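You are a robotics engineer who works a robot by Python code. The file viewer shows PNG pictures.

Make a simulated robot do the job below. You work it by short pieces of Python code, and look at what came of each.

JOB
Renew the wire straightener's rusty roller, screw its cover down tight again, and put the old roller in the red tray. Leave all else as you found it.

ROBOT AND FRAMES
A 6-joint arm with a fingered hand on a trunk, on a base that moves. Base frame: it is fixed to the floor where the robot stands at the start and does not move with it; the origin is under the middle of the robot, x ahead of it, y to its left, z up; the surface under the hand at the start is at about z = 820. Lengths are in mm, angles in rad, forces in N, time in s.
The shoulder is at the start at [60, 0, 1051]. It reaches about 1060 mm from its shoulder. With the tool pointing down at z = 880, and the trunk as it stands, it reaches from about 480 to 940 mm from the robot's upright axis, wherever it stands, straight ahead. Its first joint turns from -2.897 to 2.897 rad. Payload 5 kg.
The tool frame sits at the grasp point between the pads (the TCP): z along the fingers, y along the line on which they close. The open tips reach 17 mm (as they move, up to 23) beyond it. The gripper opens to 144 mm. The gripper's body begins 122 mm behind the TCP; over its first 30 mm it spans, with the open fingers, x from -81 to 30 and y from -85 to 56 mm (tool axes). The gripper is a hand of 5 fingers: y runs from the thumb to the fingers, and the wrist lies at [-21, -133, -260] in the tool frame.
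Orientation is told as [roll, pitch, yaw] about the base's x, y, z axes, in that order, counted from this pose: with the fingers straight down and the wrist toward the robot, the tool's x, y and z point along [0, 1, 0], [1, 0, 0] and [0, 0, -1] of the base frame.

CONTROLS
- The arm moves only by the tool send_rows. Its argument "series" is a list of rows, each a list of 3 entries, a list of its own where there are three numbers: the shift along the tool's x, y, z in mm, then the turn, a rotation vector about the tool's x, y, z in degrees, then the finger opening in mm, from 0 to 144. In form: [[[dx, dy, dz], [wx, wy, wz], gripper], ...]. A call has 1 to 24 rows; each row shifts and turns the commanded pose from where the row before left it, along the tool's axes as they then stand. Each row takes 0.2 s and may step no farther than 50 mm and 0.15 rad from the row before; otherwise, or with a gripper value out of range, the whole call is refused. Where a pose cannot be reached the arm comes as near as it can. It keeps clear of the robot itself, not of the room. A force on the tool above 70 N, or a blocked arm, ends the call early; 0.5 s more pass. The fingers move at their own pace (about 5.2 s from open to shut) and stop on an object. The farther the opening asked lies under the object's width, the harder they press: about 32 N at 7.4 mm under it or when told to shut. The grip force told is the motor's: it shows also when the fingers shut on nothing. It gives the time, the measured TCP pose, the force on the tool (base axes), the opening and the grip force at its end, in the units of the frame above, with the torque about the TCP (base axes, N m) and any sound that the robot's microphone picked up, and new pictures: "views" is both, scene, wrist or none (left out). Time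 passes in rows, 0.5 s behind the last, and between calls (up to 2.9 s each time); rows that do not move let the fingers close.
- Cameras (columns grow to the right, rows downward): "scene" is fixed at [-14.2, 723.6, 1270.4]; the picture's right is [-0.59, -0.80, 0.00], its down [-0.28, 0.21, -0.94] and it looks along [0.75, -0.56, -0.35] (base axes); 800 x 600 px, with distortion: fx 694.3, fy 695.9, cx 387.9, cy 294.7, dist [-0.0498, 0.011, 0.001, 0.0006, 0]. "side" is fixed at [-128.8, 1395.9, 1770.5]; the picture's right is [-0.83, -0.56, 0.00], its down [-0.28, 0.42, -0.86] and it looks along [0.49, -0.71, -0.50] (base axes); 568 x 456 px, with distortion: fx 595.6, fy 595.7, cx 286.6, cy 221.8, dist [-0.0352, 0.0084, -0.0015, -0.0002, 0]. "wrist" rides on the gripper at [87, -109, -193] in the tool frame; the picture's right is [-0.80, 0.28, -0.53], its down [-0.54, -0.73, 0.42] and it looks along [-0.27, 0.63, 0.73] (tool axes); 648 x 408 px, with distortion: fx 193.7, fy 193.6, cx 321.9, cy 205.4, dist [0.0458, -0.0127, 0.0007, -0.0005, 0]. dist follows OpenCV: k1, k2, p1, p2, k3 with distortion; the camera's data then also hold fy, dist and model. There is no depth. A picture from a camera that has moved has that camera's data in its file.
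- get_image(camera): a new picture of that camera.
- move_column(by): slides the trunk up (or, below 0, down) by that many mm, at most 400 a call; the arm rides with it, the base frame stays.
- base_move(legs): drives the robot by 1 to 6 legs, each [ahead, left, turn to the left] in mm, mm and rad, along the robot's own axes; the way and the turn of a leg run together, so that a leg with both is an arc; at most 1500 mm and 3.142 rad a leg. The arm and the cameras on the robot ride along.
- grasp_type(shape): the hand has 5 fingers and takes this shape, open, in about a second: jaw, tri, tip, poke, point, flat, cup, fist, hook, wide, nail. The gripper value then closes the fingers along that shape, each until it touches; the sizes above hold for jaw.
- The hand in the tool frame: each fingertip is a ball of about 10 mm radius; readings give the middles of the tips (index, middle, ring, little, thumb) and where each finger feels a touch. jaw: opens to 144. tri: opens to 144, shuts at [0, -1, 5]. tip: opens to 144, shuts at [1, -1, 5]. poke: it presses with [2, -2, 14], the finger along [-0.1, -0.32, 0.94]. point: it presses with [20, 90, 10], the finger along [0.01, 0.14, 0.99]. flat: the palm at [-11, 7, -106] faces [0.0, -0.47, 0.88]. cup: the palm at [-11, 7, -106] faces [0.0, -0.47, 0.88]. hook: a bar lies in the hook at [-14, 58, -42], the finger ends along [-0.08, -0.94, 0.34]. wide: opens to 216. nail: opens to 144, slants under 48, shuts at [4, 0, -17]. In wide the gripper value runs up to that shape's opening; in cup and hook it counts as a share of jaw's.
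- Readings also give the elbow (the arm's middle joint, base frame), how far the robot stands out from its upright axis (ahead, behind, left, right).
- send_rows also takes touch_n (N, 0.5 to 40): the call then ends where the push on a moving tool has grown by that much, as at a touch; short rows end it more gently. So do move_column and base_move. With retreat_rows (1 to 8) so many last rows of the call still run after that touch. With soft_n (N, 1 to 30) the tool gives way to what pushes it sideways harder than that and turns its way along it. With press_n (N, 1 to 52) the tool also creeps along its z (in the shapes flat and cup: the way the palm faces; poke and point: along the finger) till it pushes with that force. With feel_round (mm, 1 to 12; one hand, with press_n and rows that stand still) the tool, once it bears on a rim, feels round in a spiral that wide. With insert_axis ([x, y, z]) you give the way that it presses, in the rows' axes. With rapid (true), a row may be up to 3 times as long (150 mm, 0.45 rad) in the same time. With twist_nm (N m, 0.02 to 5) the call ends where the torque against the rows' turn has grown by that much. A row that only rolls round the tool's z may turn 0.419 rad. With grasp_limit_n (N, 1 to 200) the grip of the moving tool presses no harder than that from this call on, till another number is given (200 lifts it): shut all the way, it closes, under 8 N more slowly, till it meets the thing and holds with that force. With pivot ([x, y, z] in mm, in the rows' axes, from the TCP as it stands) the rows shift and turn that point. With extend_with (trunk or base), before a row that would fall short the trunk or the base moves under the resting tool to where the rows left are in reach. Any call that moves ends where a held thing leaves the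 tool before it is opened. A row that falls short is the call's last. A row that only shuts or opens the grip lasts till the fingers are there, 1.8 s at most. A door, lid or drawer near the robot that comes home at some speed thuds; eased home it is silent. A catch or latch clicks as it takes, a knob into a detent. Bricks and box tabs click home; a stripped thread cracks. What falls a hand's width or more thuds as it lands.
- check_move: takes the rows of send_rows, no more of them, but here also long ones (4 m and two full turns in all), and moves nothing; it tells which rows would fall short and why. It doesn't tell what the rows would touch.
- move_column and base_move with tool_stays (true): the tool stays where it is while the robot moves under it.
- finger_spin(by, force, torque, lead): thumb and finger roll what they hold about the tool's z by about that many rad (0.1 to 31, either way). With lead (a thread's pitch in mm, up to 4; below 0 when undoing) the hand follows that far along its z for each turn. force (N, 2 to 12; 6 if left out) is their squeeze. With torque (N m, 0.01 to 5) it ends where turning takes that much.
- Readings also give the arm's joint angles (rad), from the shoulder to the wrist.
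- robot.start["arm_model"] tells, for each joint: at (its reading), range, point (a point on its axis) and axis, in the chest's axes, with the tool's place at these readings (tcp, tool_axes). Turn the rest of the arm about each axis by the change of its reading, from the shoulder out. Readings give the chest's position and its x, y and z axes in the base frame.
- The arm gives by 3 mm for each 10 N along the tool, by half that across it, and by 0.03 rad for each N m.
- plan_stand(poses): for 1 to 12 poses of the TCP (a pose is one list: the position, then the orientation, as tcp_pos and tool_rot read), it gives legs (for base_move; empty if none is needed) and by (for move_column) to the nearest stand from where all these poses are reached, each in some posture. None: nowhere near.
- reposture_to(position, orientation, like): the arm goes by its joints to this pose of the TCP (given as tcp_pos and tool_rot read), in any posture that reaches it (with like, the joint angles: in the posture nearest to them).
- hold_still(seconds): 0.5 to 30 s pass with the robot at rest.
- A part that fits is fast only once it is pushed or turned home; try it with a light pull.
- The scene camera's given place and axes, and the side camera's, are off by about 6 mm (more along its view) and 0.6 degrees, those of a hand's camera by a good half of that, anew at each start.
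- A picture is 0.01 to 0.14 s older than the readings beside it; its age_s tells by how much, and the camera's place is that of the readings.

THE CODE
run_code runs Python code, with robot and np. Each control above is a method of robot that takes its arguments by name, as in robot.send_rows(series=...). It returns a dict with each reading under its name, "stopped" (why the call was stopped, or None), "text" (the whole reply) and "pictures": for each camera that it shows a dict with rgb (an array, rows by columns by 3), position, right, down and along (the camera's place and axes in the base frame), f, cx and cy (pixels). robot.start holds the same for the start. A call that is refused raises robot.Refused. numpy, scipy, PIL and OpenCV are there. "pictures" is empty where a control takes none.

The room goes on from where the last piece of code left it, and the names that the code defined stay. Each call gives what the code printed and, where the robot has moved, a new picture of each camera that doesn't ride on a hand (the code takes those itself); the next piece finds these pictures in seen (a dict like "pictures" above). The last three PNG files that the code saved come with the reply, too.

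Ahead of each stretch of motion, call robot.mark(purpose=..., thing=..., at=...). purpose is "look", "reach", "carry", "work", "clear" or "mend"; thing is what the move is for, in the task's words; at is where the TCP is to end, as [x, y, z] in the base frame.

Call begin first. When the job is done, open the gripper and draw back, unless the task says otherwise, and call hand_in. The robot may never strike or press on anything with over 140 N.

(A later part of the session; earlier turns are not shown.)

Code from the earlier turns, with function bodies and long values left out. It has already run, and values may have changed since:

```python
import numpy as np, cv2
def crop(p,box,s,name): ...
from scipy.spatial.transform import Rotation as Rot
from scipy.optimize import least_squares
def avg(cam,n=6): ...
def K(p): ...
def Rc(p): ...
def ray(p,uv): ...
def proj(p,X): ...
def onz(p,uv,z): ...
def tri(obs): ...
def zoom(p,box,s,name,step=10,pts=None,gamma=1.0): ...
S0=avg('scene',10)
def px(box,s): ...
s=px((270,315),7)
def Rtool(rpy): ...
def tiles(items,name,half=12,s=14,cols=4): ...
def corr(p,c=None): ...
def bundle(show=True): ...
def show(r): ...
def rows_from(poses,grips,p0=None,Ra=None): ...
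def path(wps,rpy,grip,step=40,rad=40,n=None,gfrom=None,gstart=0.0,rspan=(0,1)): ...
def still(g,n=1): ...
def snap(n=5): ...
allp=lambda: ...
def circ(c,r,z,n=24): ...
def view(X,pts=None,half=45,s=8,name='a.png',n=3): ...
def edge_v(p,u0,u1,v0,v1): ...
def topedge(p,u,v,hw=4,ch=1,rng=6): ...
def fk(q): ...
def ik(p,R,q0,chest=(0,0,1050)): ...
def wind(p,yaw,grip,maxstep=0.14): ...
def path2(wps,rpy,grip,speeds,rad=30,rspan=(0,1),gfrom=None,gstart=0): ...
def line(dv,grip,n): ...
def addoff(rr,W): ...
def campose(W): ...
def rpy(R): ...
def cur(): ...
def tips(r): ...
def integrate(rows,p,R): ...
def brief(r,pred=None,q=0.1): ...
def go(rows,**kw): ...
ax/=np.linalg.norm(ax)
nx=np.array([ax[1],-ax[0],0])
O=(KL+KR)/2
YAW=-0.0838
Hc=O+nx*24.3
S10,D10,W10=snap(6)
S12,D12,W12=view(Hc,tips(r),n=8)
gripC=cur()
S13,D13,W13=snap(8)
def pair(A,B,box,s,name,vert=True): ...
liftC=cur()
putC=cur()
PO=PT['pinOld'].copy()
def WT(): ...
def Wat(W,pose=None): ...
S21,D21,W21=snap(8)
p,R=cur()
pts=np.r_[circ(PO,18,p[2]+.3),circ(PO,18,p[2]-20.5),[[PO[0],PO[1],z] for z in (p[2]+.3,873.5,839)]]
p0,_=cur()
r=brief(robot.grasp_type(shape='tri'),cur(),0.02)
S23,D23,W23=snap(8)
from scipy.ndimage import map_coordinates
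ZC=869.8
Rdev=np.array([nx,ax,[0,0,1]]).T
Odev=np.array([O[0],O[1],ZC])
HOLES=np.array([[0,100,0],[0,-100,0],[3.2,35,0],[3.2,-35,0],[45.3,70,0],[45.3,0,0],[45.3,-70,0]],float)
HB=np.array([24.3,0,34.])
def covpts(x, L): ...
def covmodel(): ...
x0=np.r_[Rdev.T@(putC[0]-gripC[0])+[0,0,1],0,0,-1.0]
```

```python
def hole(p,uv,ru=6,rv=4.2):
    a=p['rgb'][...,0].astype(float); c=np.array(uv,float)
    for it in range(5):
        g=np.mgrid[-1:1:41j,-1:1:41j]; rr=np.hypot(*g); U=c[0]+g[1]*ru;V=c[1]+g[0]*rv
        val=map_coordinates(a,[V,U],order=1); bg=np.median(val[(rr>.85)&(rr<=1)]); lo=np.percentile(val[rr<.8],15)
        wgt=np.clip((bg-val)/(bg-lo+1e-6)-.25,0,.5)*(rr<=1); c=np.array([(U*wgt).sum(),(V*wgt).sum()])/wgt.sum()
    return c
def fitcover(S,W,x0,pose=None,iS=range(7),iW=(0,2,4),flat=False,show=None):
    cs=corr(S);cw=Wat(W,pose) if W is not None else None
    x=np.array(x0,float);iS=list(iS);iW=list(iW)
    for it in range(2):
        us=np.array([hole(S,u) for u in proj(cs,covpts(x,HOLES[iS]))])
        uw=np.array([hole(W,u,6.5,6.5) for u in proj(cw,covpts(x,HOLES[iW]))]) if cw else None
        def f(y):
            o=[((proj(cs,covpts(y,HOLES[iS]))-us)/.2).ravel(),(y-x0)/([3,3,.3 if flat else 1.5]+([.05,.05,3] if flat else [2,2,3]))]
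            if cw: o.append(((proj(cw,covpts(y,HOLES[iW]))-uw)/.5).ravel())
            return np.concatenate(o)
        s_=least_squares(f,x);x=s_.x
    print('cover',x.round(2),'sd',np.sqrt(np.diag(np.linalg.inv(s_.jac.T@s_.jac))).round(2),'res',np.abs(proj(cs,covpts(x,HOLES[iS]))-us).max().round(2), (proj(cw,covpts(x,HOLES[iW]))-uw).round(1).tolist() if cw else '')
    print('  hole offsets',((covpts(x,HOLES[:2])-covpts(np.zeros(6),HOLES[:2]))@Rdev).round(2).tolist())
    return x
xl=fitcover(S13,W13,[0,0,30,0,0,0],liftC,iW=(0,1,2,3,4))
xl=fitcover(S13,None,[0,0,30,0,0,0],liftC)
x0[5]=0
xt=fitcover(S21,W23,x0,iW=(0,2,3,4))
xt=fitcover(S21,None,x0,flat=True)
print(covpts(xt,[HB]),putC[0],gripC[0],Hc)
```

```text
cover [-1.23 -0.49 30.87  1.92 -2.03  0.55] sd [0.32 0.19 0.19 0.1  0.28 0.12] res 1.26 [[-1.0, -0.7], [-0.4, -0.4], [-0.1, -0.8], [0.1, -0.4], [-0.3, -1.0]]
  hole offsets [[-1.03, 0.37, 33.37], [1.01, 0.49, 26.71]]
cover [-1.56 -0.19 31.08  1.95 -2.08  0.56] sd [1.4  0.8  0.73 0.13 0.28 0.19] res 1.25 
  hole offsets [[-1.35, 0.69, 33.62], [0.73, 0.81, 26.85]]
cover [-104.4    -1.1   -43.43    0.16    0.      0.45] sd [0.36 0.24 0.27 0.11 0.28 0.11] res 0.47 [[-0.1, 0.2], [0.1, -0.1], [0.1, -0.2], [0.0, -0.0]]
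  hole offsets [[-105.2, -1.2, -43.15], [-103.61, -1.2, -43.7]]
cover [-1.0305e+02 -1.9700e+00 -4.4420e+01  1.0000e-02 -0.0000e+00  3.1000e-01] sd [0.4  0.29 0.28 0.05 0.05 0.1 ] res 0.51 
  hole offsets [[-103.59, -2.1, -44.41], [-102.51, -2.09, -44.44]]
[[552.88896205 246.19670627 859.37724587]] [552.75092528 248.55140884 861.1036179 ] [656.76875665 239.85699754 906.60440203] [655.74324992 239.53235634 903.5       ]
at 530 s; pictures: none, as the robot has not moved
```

```python
r=go(path2([[553.2,246.9,862.5]],[0,0,YAW],24,(4,5,3)),grasp_limit_n=24)
if np.linalg.norm(r['contact_force'])<3:
    r=go(still(0,2),grasp_limit_n=24)
    gripC2=cur()
    S24,D24,W24=snap(5)
    xg=fitcover(S24,W24,xt,iW=(0,1,2,3,4),iS=(0,1,2,3,4,6))
    if r['text'].split('touch:')[1].split('\n')[0].count('[')==4:
        robot.mark(purpose='carry',thing='cover',at=[657,239,906])
        p0,_=cur(); tgt=p0-Rdev@np.r_[xg[:2],0]
        r=go(path2([[p0[0],p0[1],944],[tgt[0],tgt[1],946],[tgt[0],tgt[1],934]],None,0,(4,22,4),rad=[30,20]))
        S25,D25,W25=snap(8)
        xh=fitcover(S25,W25,[0,0,28,0,0,.4],iW=(0,1,2,3,4))
        zoom(S25,(285,290,490,420),7,'a.png',pts=proj(corr(S25),covpts(xh,covmodel())))
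        zoom(W25,(170,160,400,340),6,'b.png',pts=proj(Wat(W25),covpts(xh,covmodel())))
```

```text
clock: 534.5 | tcp_pos: [551.4, 247.7, 859.5] | tool_rot: [-0.003, -0.002, -0.075] | contact_force: [0.4, 0.4, -0.8] | moment: [0.03, -0.03, -0.01] | grip_width: 23.7 | grip_force: 0.1 | shape: tri | joint angles: [-0.585, 0.215, 0.0, 2.157, -1.183, 0.513, 1.431] | joints allow a turn about the tool's z of: [3.316, -0.349] | tips [12.8, 20.7, 4.9] [-13.4, 22.1, 4.8] [0.4, -23.0, 4.1] 
  meas [552.7 247.9 860.6] POSE [553.  247.3 861.8] [-0.001 -0.001 -0.081]
clock: 537.0 | tcp_pos: [552.5, 248.1, 858.6] | tool_rot: [-0.003, -0.002, -0.075] | contact_force: [-0.2, -0.2, -1.0] | mean force: [-0.33, -0.02, -0.01] | moment: [-0.03, 0.03, -0.01] | grip_width: 1.9 | grip_force: 23.6 | shape: tri | touch: [[13.1, 3.1, 0.4], [-12.0, 3.1, 0.9], -, -, [-0.2, -3.8, 1.1]] | joint angles: [-0.585, 0.216, 0.0, 2.157, -1.187, 0.513, 1.436] | joints allow a turn about the tool's z of: [3.316, -0.349] | tips [12.8, 8.8, 5.4] [-12.1, 9.2, 5.0] [0.4, -11.9, 4.1] 
  meas [552.8 247.8 859. ] POSE [552.9 247.4 860.9] [-0.001 -0.002 -0.08 ]
cover [-1.0281e+02 -8.7000e-01 -4.3180e+01  4.0000e-02 -3.1000e-01  9.4000e-01] sd [0.34 0.22 0.26 0.11 0.31 0.11] res 0.2 [[0.0, 0.1], [-0.4, -0.5], [-0.2, -0.2], [-0.3, -0.5], [0.0, -0.2]]
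  hole offsets [[-104.27, -1.26, -43.24], [-100.99, -1.23, -43.37]]
clock: 540.8 | tcp_pos: [656.6, 239.1, 934.2] | tool_rot: [-0.003, -0.002, -0.075] | contact_force: [0.3, -0.1, -7.0] | moment: [0.01, -0.01, -0.04] | grip_width: 1.9 | grip_force: 23.7 | shape: tri | touch: [[13.6, 3.1, 1.3], [-12.5, 3.4, 0.7], -, -, [0.2, -3.6, 1.0]] | joint angles: [-0.459, 0.3, 0.0, 1.824, -0.815, 0.618, 0.869] | joints allow a turn about the tool's z of: [1.92, -0.175] | tips [12.8, 8.8, 5.4] [-12.1, 9.2, 5.0] [0.4, -11.9, 4.1] 
  meas [655.9 238.7 933.9] POSE [655.6 239.3 933.9] [-0.002 -0.002 -0.078]
cover [-3.47 -0.27 33.55  0.82 -3.82  0.89] sd [0.33 0.19 0.19 0.1  0.28 0.12] res 2.2 [[-0.8, -0.6], [-1.1, 0.6], [0.3, -0.3], [0.3, 0.1], [0.7, -1.4]]
  hole offsets [[-2.75, -0.15, 33.39], [0.44, -0.1, 30.62]]
at 541 s; pictures: scene, side, a.png, b.png
```

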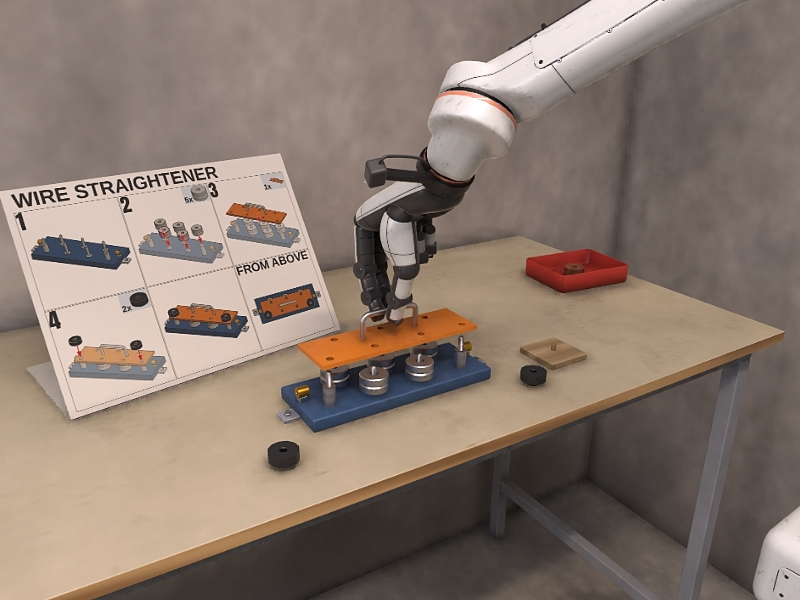

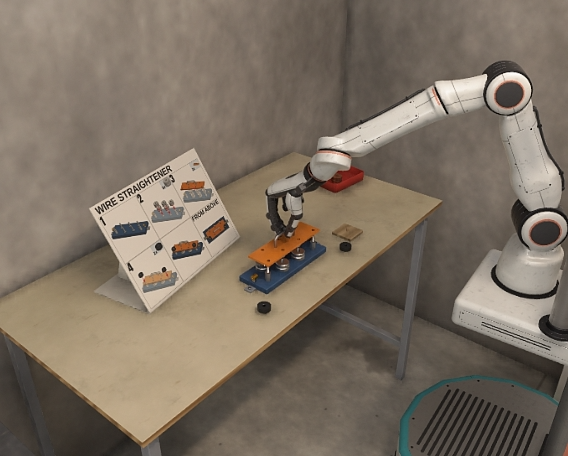

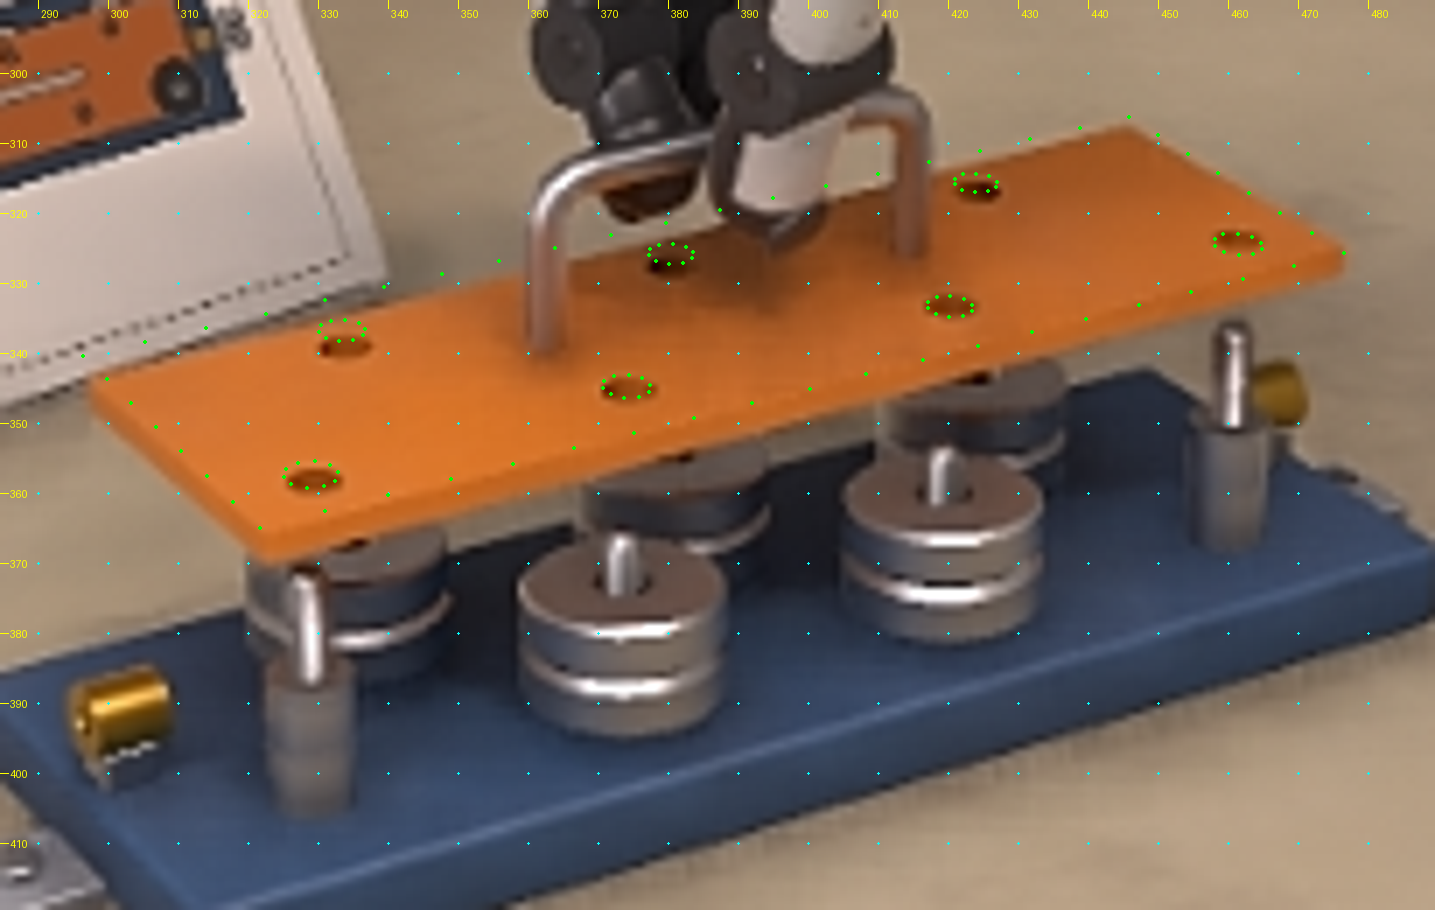

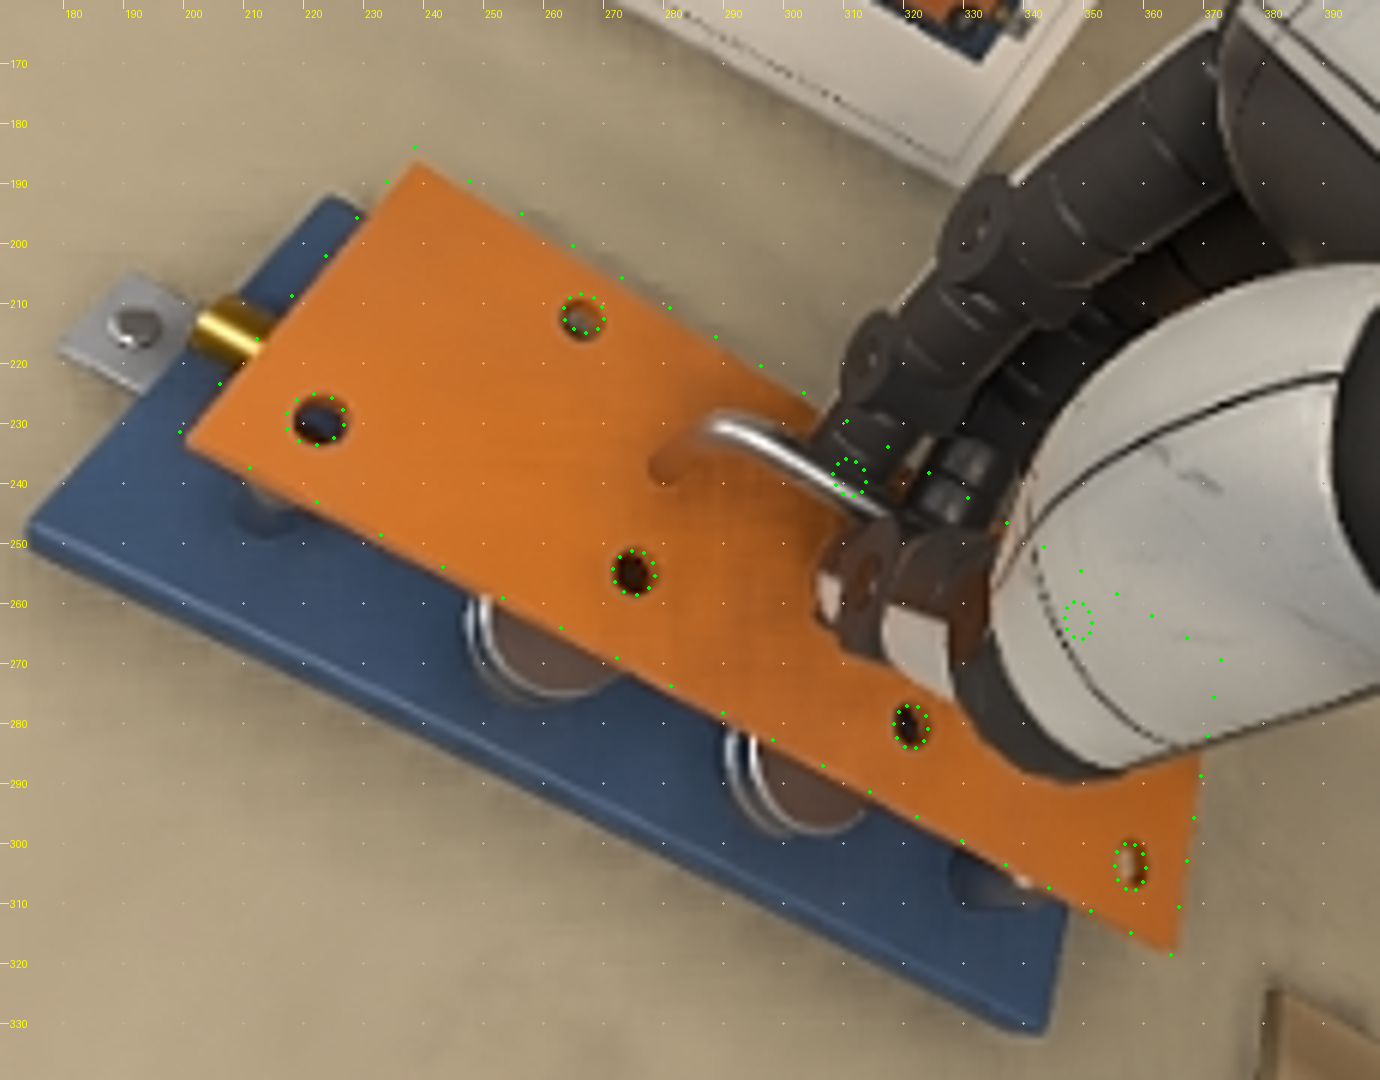

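```python
def fitman(S,W,us,uw,x0,pose=None,refine=True):
    cs=corr(S);cw=Wat(W,pose);iS=list(us);iW=list(uw);x0=np.array(x0,float)
    US=np.array([hole(S,us[i],5.2,3.0) if refine else us[i] for i in iS]);UW=np.array([uw[i] for i in iW])
    print('refine shift',(US-np.array([us[i] for i in iS])).round(1).tolist())
    def f(y):
        c2=dict(cw);c2['position']=cw['position']+y[6:9]
        return np.concatenate([((proj(cs,covpts(y,HOLES[iS]))-US)/.2).ravel(),((proj(c2,covpts(y,HOLES[iW]))-UW)/.25).ravel(),y[6:9]/.6,(y[:6]-x0)/[5,5,5,3,3,3]])
    s_=least_squares(f,np.r_[x0,0,0,0]);x=s_.x
    print('cover',x.round(2),'sd',np.sqrt(np.diag(np.linalg.inv(s_.jac.T@s_.jac))).round(2),'maxres',np.abs(s_.fun).max().round(1))
    print('  hole offsets',((covpts(x,HOLES[:2]-[0,0,5])-covpts(np.zeros(6),HOLES[:2]-[0,0,5]))@Rdev).round(2).tolist())
    return x
sa=px((285,290),7);wa=px((170,160),6)
us=dict(enumerate([sa(314,480),sa(1237,240),sa(628,389),sa(949,306),sa(345,347),sa(671,265),sa(978,191)]))
uw=dict(enumerate([wa(321,420),wa(1131,865),wa(634,572),wa(910,725),wa(582,320)]))
xh=fitman(S25,W25,us,uw,[0,0,30,0,0,.5])
xh2=fitman(S25,W25,us,uw,[0,0,30,0,0,.5],refine=False)
zoom(S25,(285,290,490,420),7,'a.png',pts=proj(corr(S25),np.r_[covpts(xh,covmodel()),covpts(np.zeros(6),HOLES[:2]+[0,0,14]),covpts(np.zeros(6),HOLES[:2]+[0,0,-5])]))
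# fixed landmarks in the wrist picture: seated reference against now
print(onz(Wat(W12,gripC),(193.4,207.6),826),onz(Wat(W25),wa(134,328),826),onz(Wat(W13,liftC),(191.3,216.4),826),onz(corr(S0),s(122,688),826))
```

```text
refine shift [[0.1, 0.2], [0.0, -0.1], [-0.1, 0.1], [0.1, -0.2], [-0.1, 0.0], [-0.1, -0.1], [0.2, 0.1]]
cover [-0.21 -0.98 31.4   0.08 -0.88  0.76  0.41 -0.56  0.79] sd [0.54 0.31 0.29 0.1  0.27 0.1  0.44 0.34 0.38] maxres 2.0
  hole offsets [[-0.95, -1.25, 31.17], [1.72, -1.23, 30.89]]
refine shift [[0.0, 0.0], [0.0, 0.0], [0.0, 0.0], [0.0, 0.0], [0.0, 0.0], [0.0, 0.0], [0.0, 0.0]]
cover [-0.13 -1.03 31.39  0.18 -0.84  0.81  0.49 -0.56  0.74] sd [0.54 0.31 0.29 0.1  0.27 0.1  0.44 0.34 0.38] maxres 1.4
  hole offsets [[-0.97, -1.26, 31.33], [1.87, -1.24, 30.74]]
[667.94309341 386.1395917  826.        ] [667.78203579 386.83899077 826.        ] [667.68461272 386.50868175 826.        ] [670.82592666 384.62104943 826.        ]
at 541 s; pictures: a.png
```

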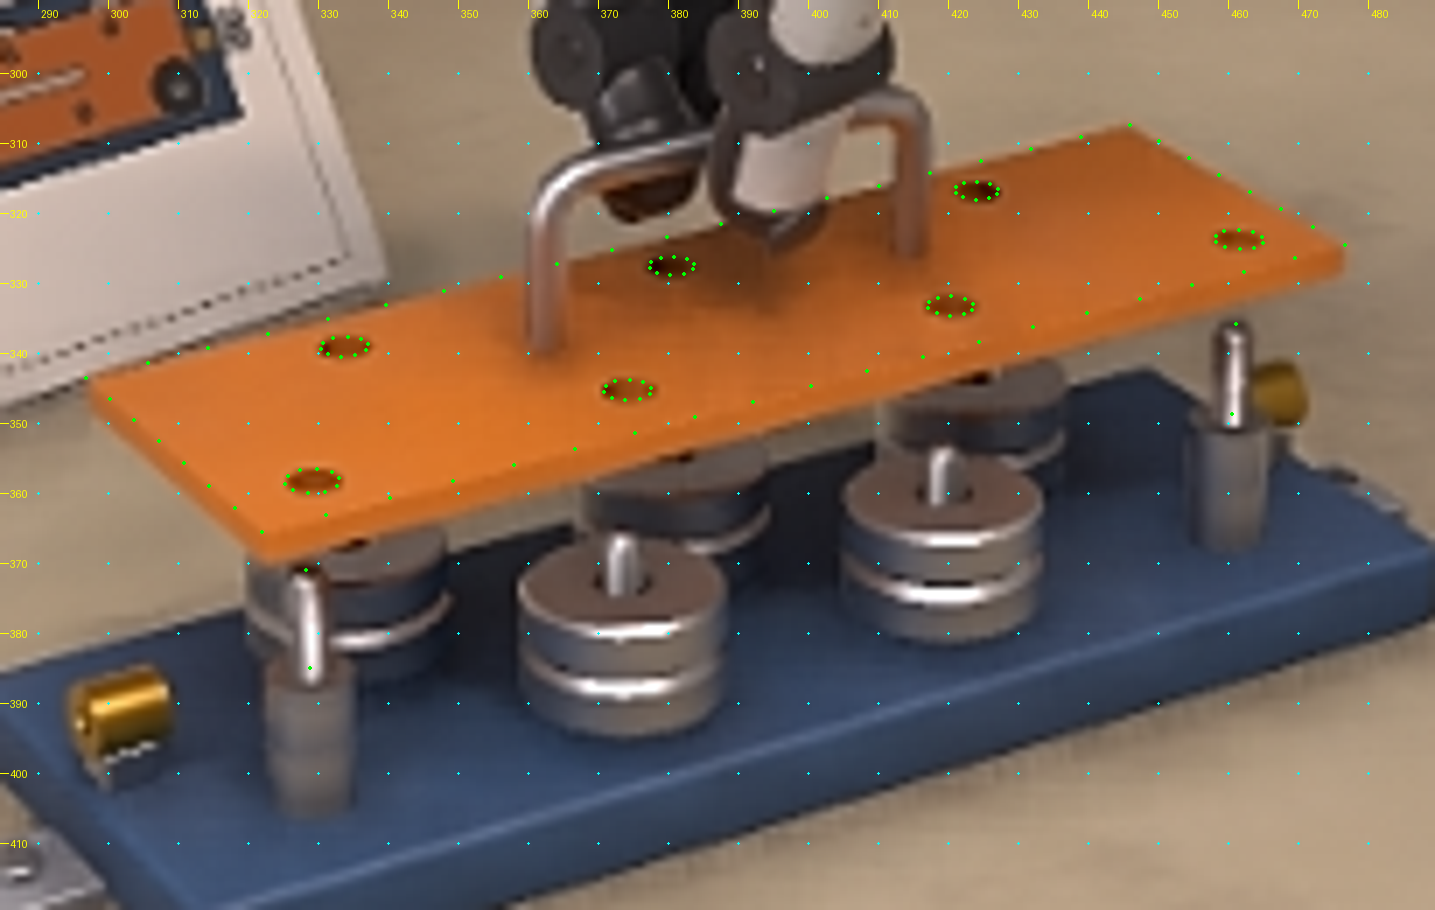

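```python
def correct(x,dz,grip,n=3):
    p,R=cur(); Q=Rdev@Rot.from_rotvec(-np.radians(x[3:6])).as_matrix()@Rdev.T
    h=covpts(x,[HB])[0]; h2=covpts(np.array([0,0,x[2]+dz,0,0,0]),[HB])[0]
    p2=h2+Q@(p-h); rv=Rot.from_matrix(R.T@Q@R).as_rotvec()
    return rows_from([(p+(p2-p)*(i+1)/n,R@Rot.from_rotvec(rv*(i+1)/n).as_matrix()) for i in range(n)],[grip]*n)
r=go(correct(xh,-9,0))
S26,D26,W26=snap(8)
xe=np.array([0,0,xh[2]-9,0,0,0])
us={i:hole(S26,u,5.2,3.0) for i,u in enumerate(proj(corr(S26),covpts(xe,HOLES)))}
uw2={i:np.array(u)+hole(W26,u,6.5,6.5)-hole(W25,u,6.5,6.5) for i,u in uw.items()}; print({i:(uw2[i]-uw[i]).round(1).tolist() for i in uw})
xk=fitman(S26,W26,us,uw,xe)
zoom(S26,(285,290,490,420),7,'a.png',pts=proj(corr(S26),np.r_[covpts(xk,covmodel())]))
zoom(W26,(170,160,400,340),6,'b.png',pts=list(uw.values()))
```

```text
clock: 541.9 | tcp_pos: [655.9, 240.7, 924.8] | tool_rot: [-0.003, 0.018, -0.097] | contact_force: [-0.4, -0.3, -7.5] | moment: [-0.01, 0.02, 0.02] | grip_width: 1.9 | grip_force: 24.0 | shape: tri | touch: [[13.1, 3.0, 1.2], [-12.2, 3.1, 0.5], -, -, [0.7, -4.2, 1.0]] | joint angles: [-0.461, 0.326, 0.0, 1.805, -0.801, 0.637, 0.866] | joints allow a turn about the tool's z of: [1.92, -0.175] | tips [12.8, 8.8, 5.4] [-12.1, 9.2, 5.0] [0.4, -11.9, 4.1] 
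  meas [656.1 241.1 924.5] POSE [656.  240.5 924.8] [-0.003  0.015 -0.093]
{0: [-0.1, 0.3], 1: [-0.3, -0.1], 2: [-0.0, 0.0], 3: [0.1, -0.0], 4: [-0.2, 0.2]}
refine shift [[0.0, 0.0], [0.0, 0.0], [-0.0, -0.0], [-0.0, 0.0], [-0.0, -0.0], [0.0, -0.0], [-0.0, 0.0]]
cover [ 0.44  0.76 22.24 -0.15  0.27 -0.18  0.67 -0.25  0.94] sd [0.54 0.31 0.29 0.1  0.27 0.1  0.44 0.34 0.38] maxres 1.6
  hole offsets [[0.57, 0.73, 22.09], [-0.07, 0.73, 22.63]]
at 542 s; pictures: scene, side, a.png, b.png
```

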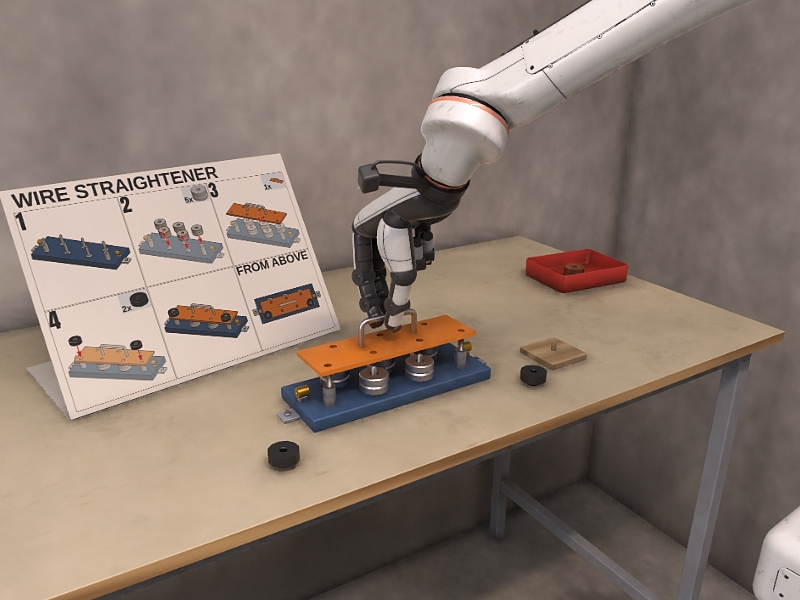

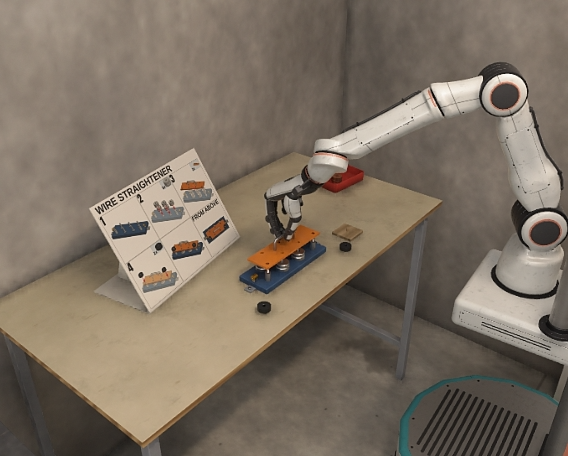

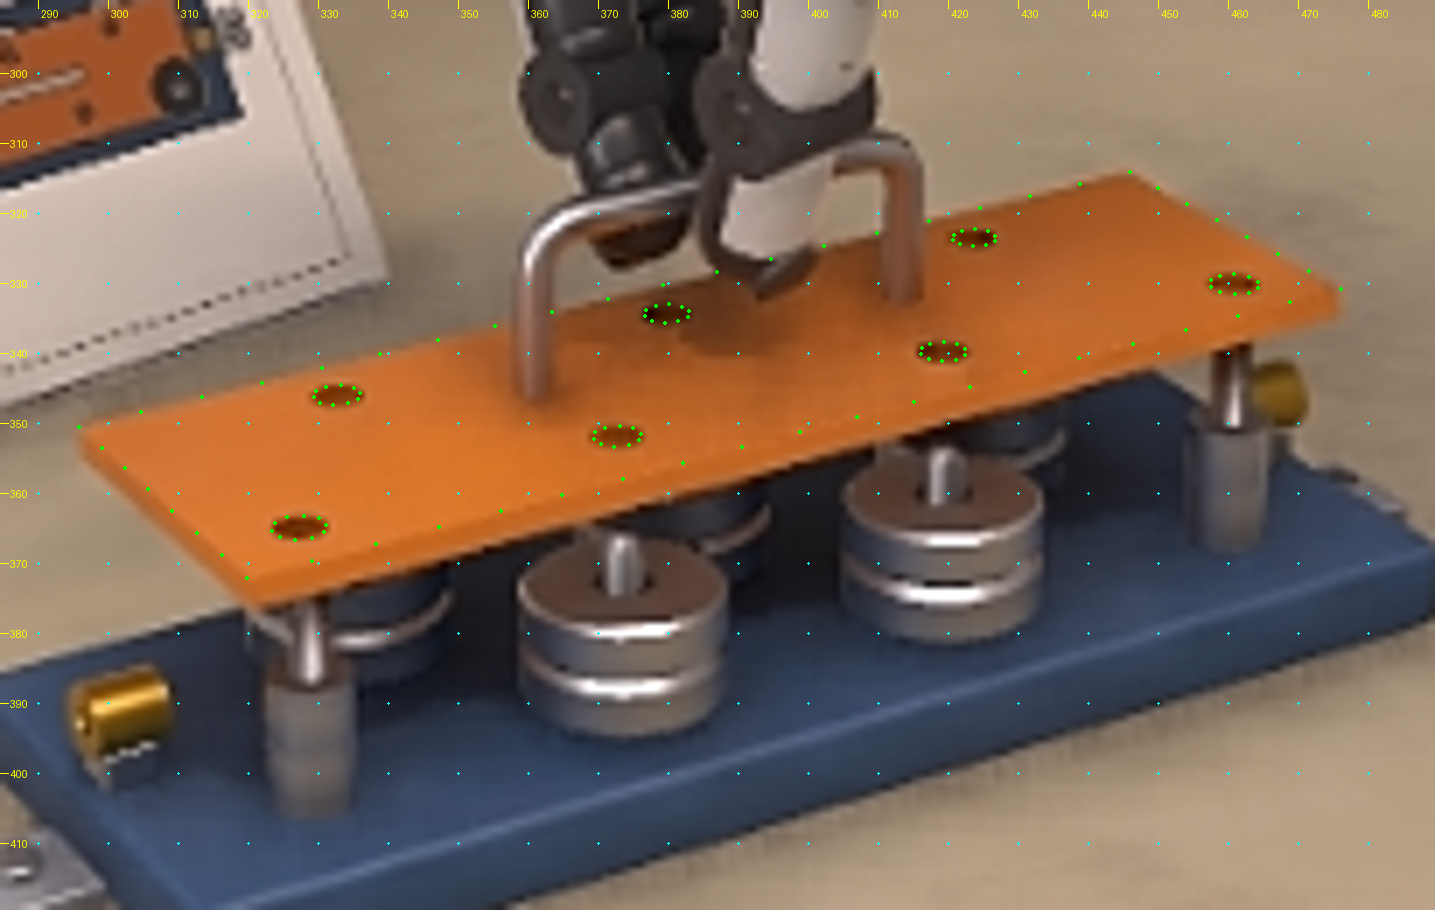

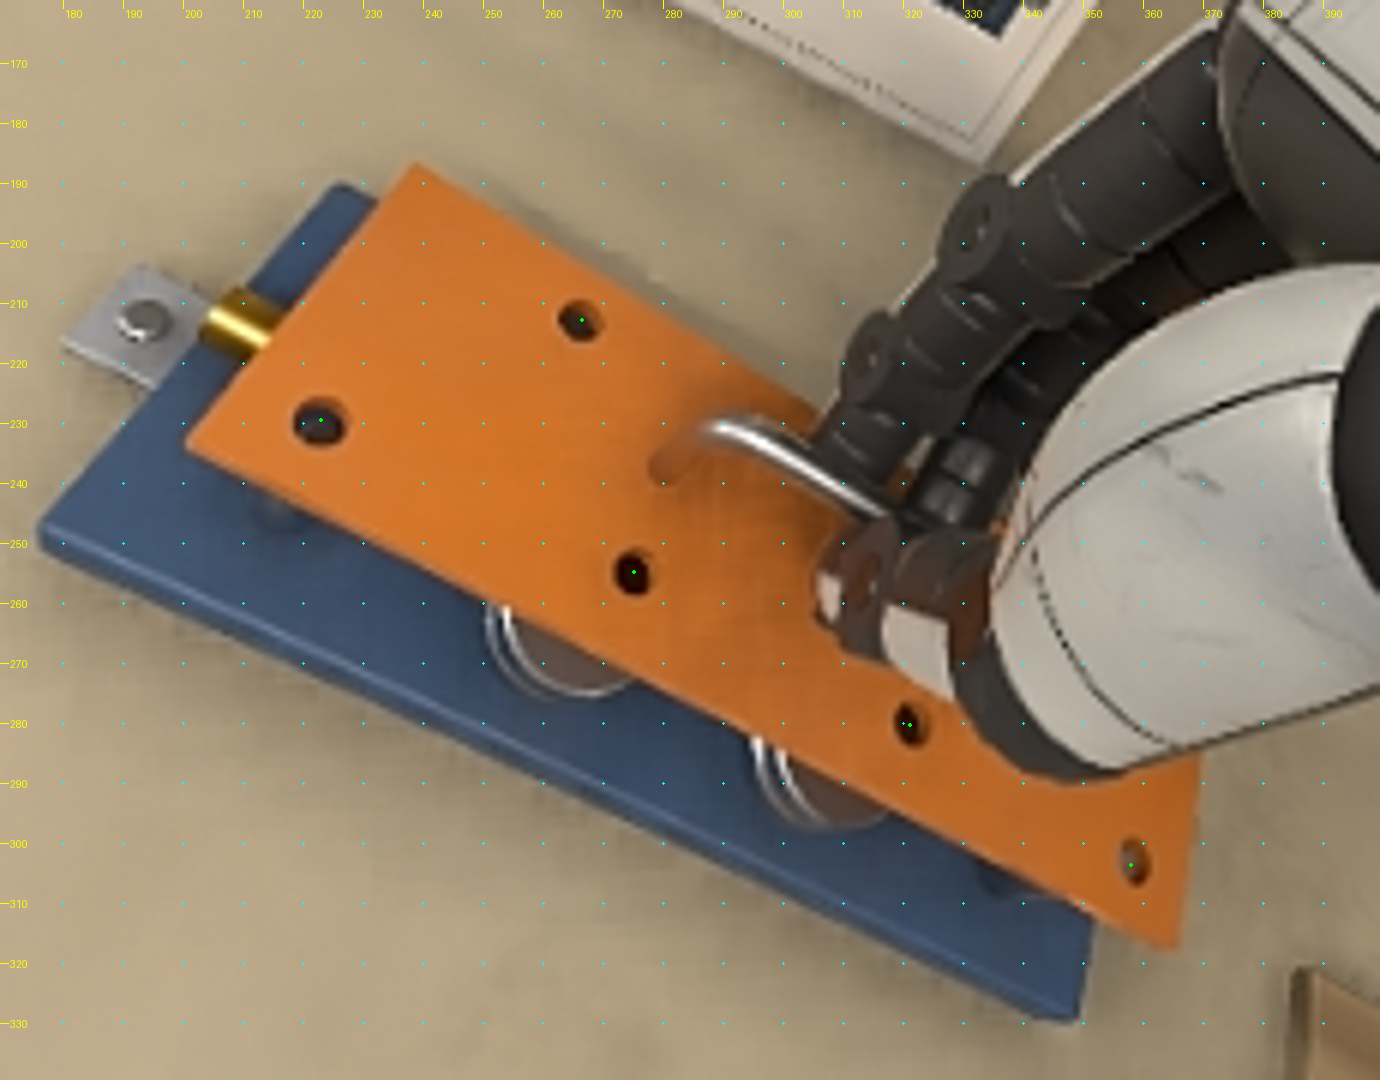

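```python
r=go(line([-0.2,-0.4,-1.5],0,1)+line([0,0,-26],0,13),touch_n=10)
S27,D27,W27=snap(6)
zoom(S27,(285,300,490,430),7,'a.png',pts=proj(corr(S27),np.r_[covpts(np.zeros(6),covmodel())]))
zoom(W27,(170,160,400,340),6,'b.png')
```

```text
clock: 545.0 | tcp_pos: [656.0, 240.3, 897.0] | tool_rot: [-0.003, 0.019, -0.098] | contact_force: [0.2, 1.9, -7.5] | moment: [0.01, 0.04, -0.03] | grip_width: 0.1 | grip_force: 23.3 | shape: tri | touch: [[12.7, 5.1, -5.0], [-12.2, 2.7, -0.7], -, -, [-0.8, -0.5, -4.0]] | joint angles: [-0.459, 0.36, 0.0, 1.833, -0.85, 0.581, 0.955] | joints allow a turn about the tool's z of: [2.094, -0.175] | tips [11.7, 7.5, 4.5] [-13.6, 5.9, 4.1] [-0.7, -6.2, 2.6] 
  meas [655.5 240.2 897.1] POSE [655.7 240.1 897.2] [-0.003  0.016 -0.095]
at 545 s; pictures: scene, side, a.png, b.png
```

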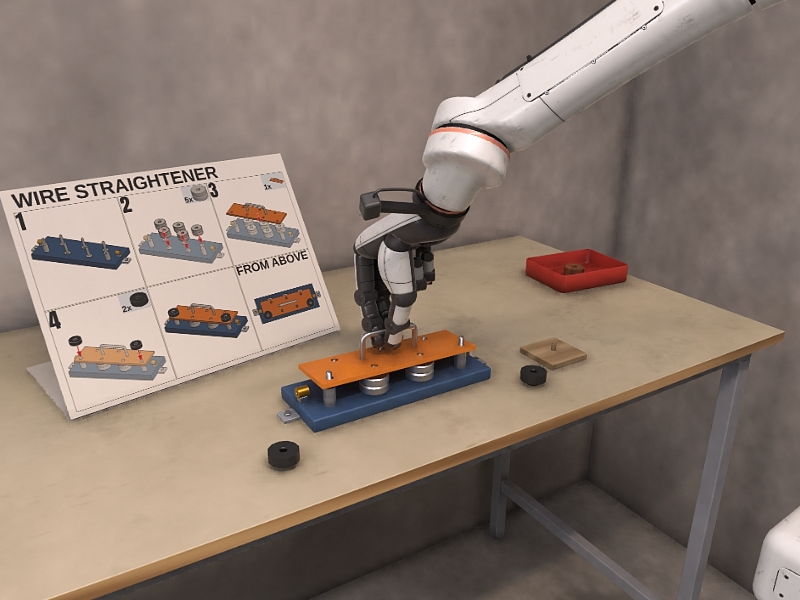

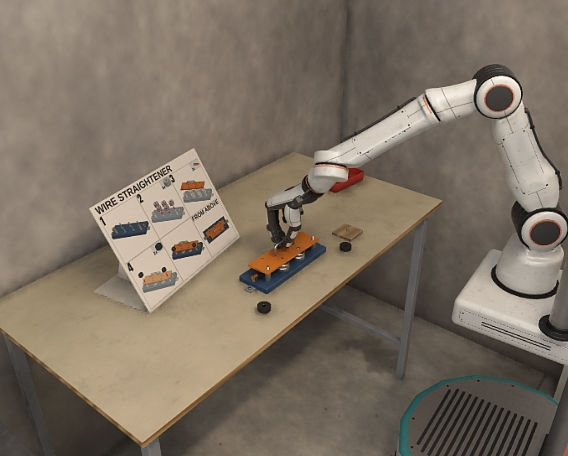

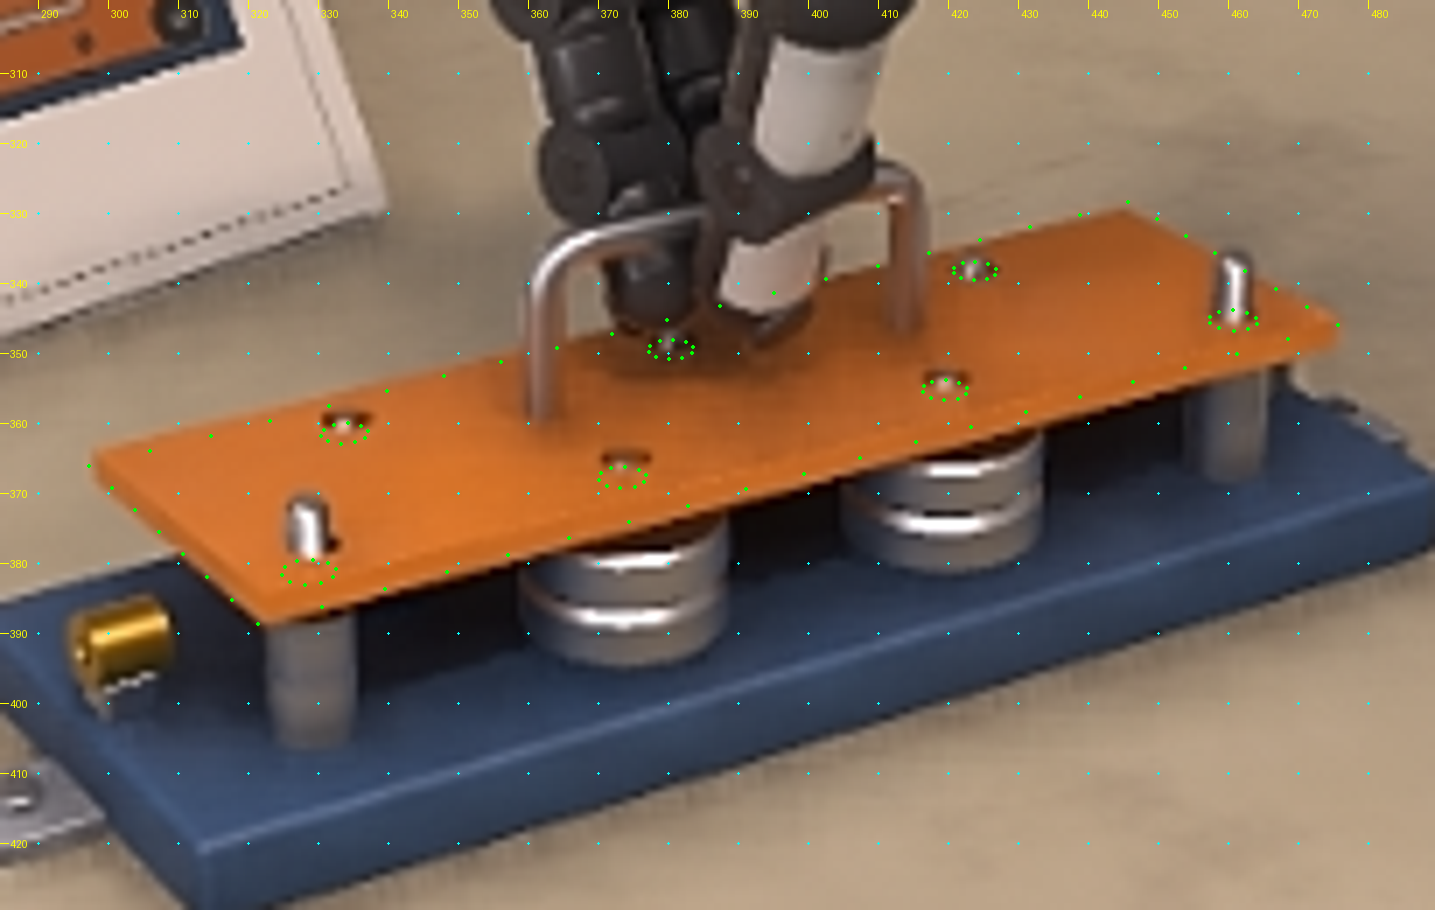

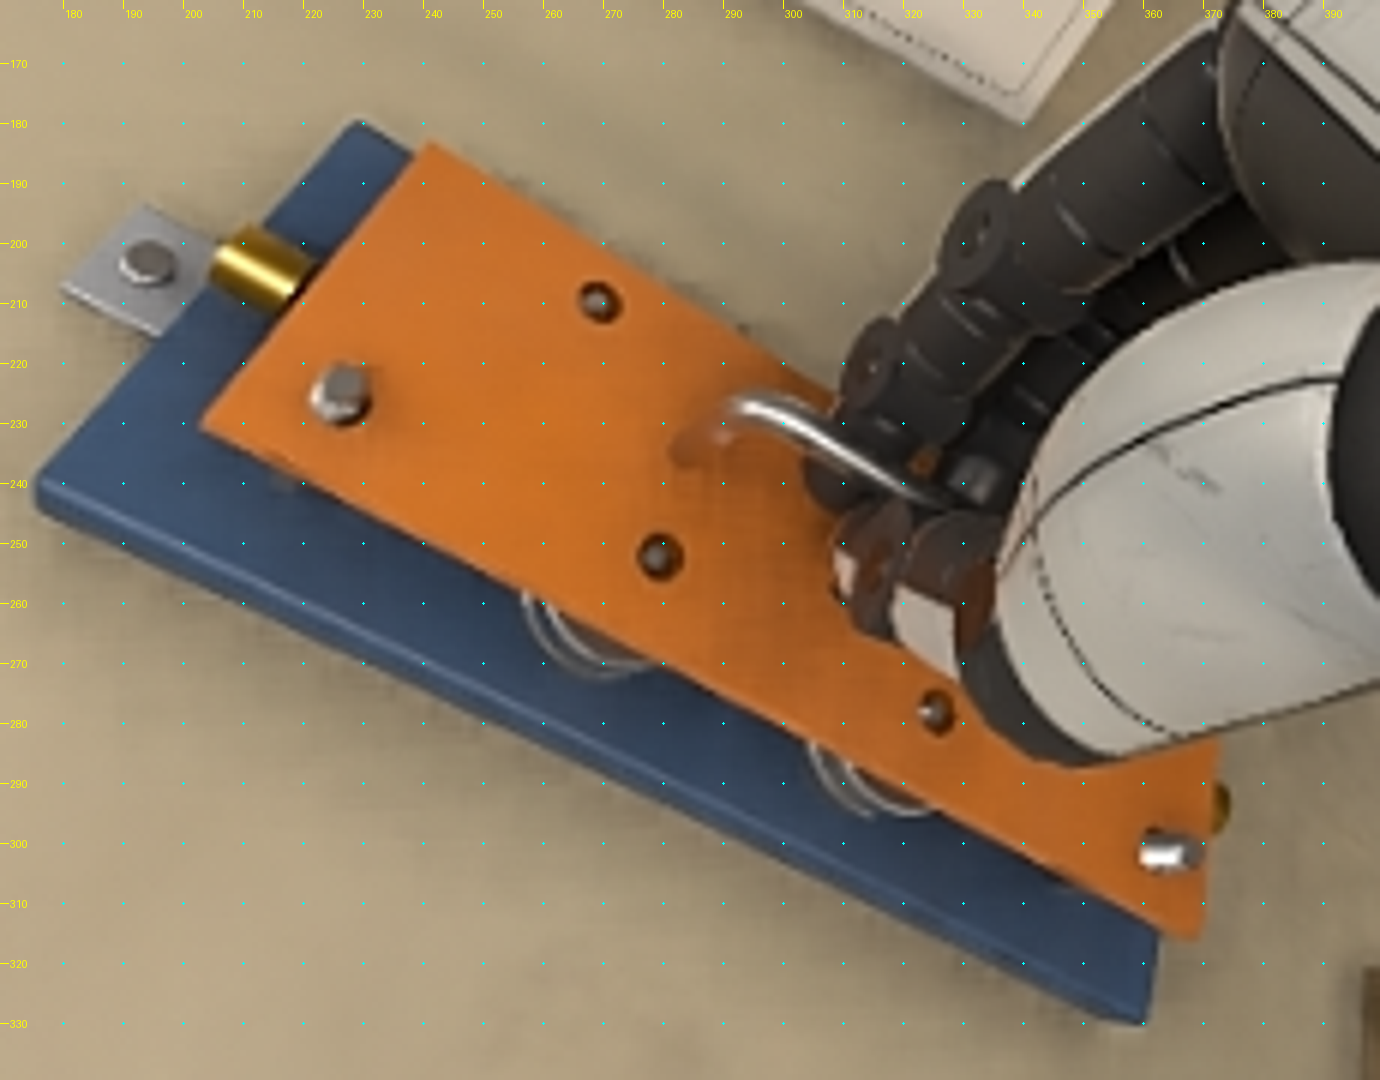

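```python
r=go(line([0,0.2,-2.5],0,2)+still(28))
S28,D28,W28=snap(6)
zoom(S28,(285,300,490,430),7,'a.png',pts=proj(corr(S28),np.r_[covpts(np.zeros(6),covmodel())]))
zoom(W28,(170,160,400,340),6,'b.png')
tiles([(S28,(283,455)),(W23,(170,182)),(W10,(91,260)),(S28,(533,374)),(W23,(375,301))],'c.png',half=20,s=12,cols=3)
```

```text
clock: 547.0 | tcp_pos: [655.9, 239.2, 894.1] | tool_rot: [-0.004, 0.018, -0.096] | contact_force: [0.7, 0.9, 1.2] | moment: [0.0, 0.0, 0.0] | grip_width: 27.5 | grip_force: 0.0 | shape: tri | joint angles: [-0.459, 0.365, 0.0, 1.834, -0.855, 0.574, 0.963] | joints allow a turn about the tool's z of: [2.094, -0.175] | tips [13.0, 24.3, 4.8] [-12.0, 24.5, 5.7] [-0.3, -25.3, 3.9] 
  meas [655.4 239.3 894.7] POSE [655.6 240.1 894.7] [-0.003  0.017 -0.095]
at 547 s; pictures: scene, side, a.png, b.png, c.png
```

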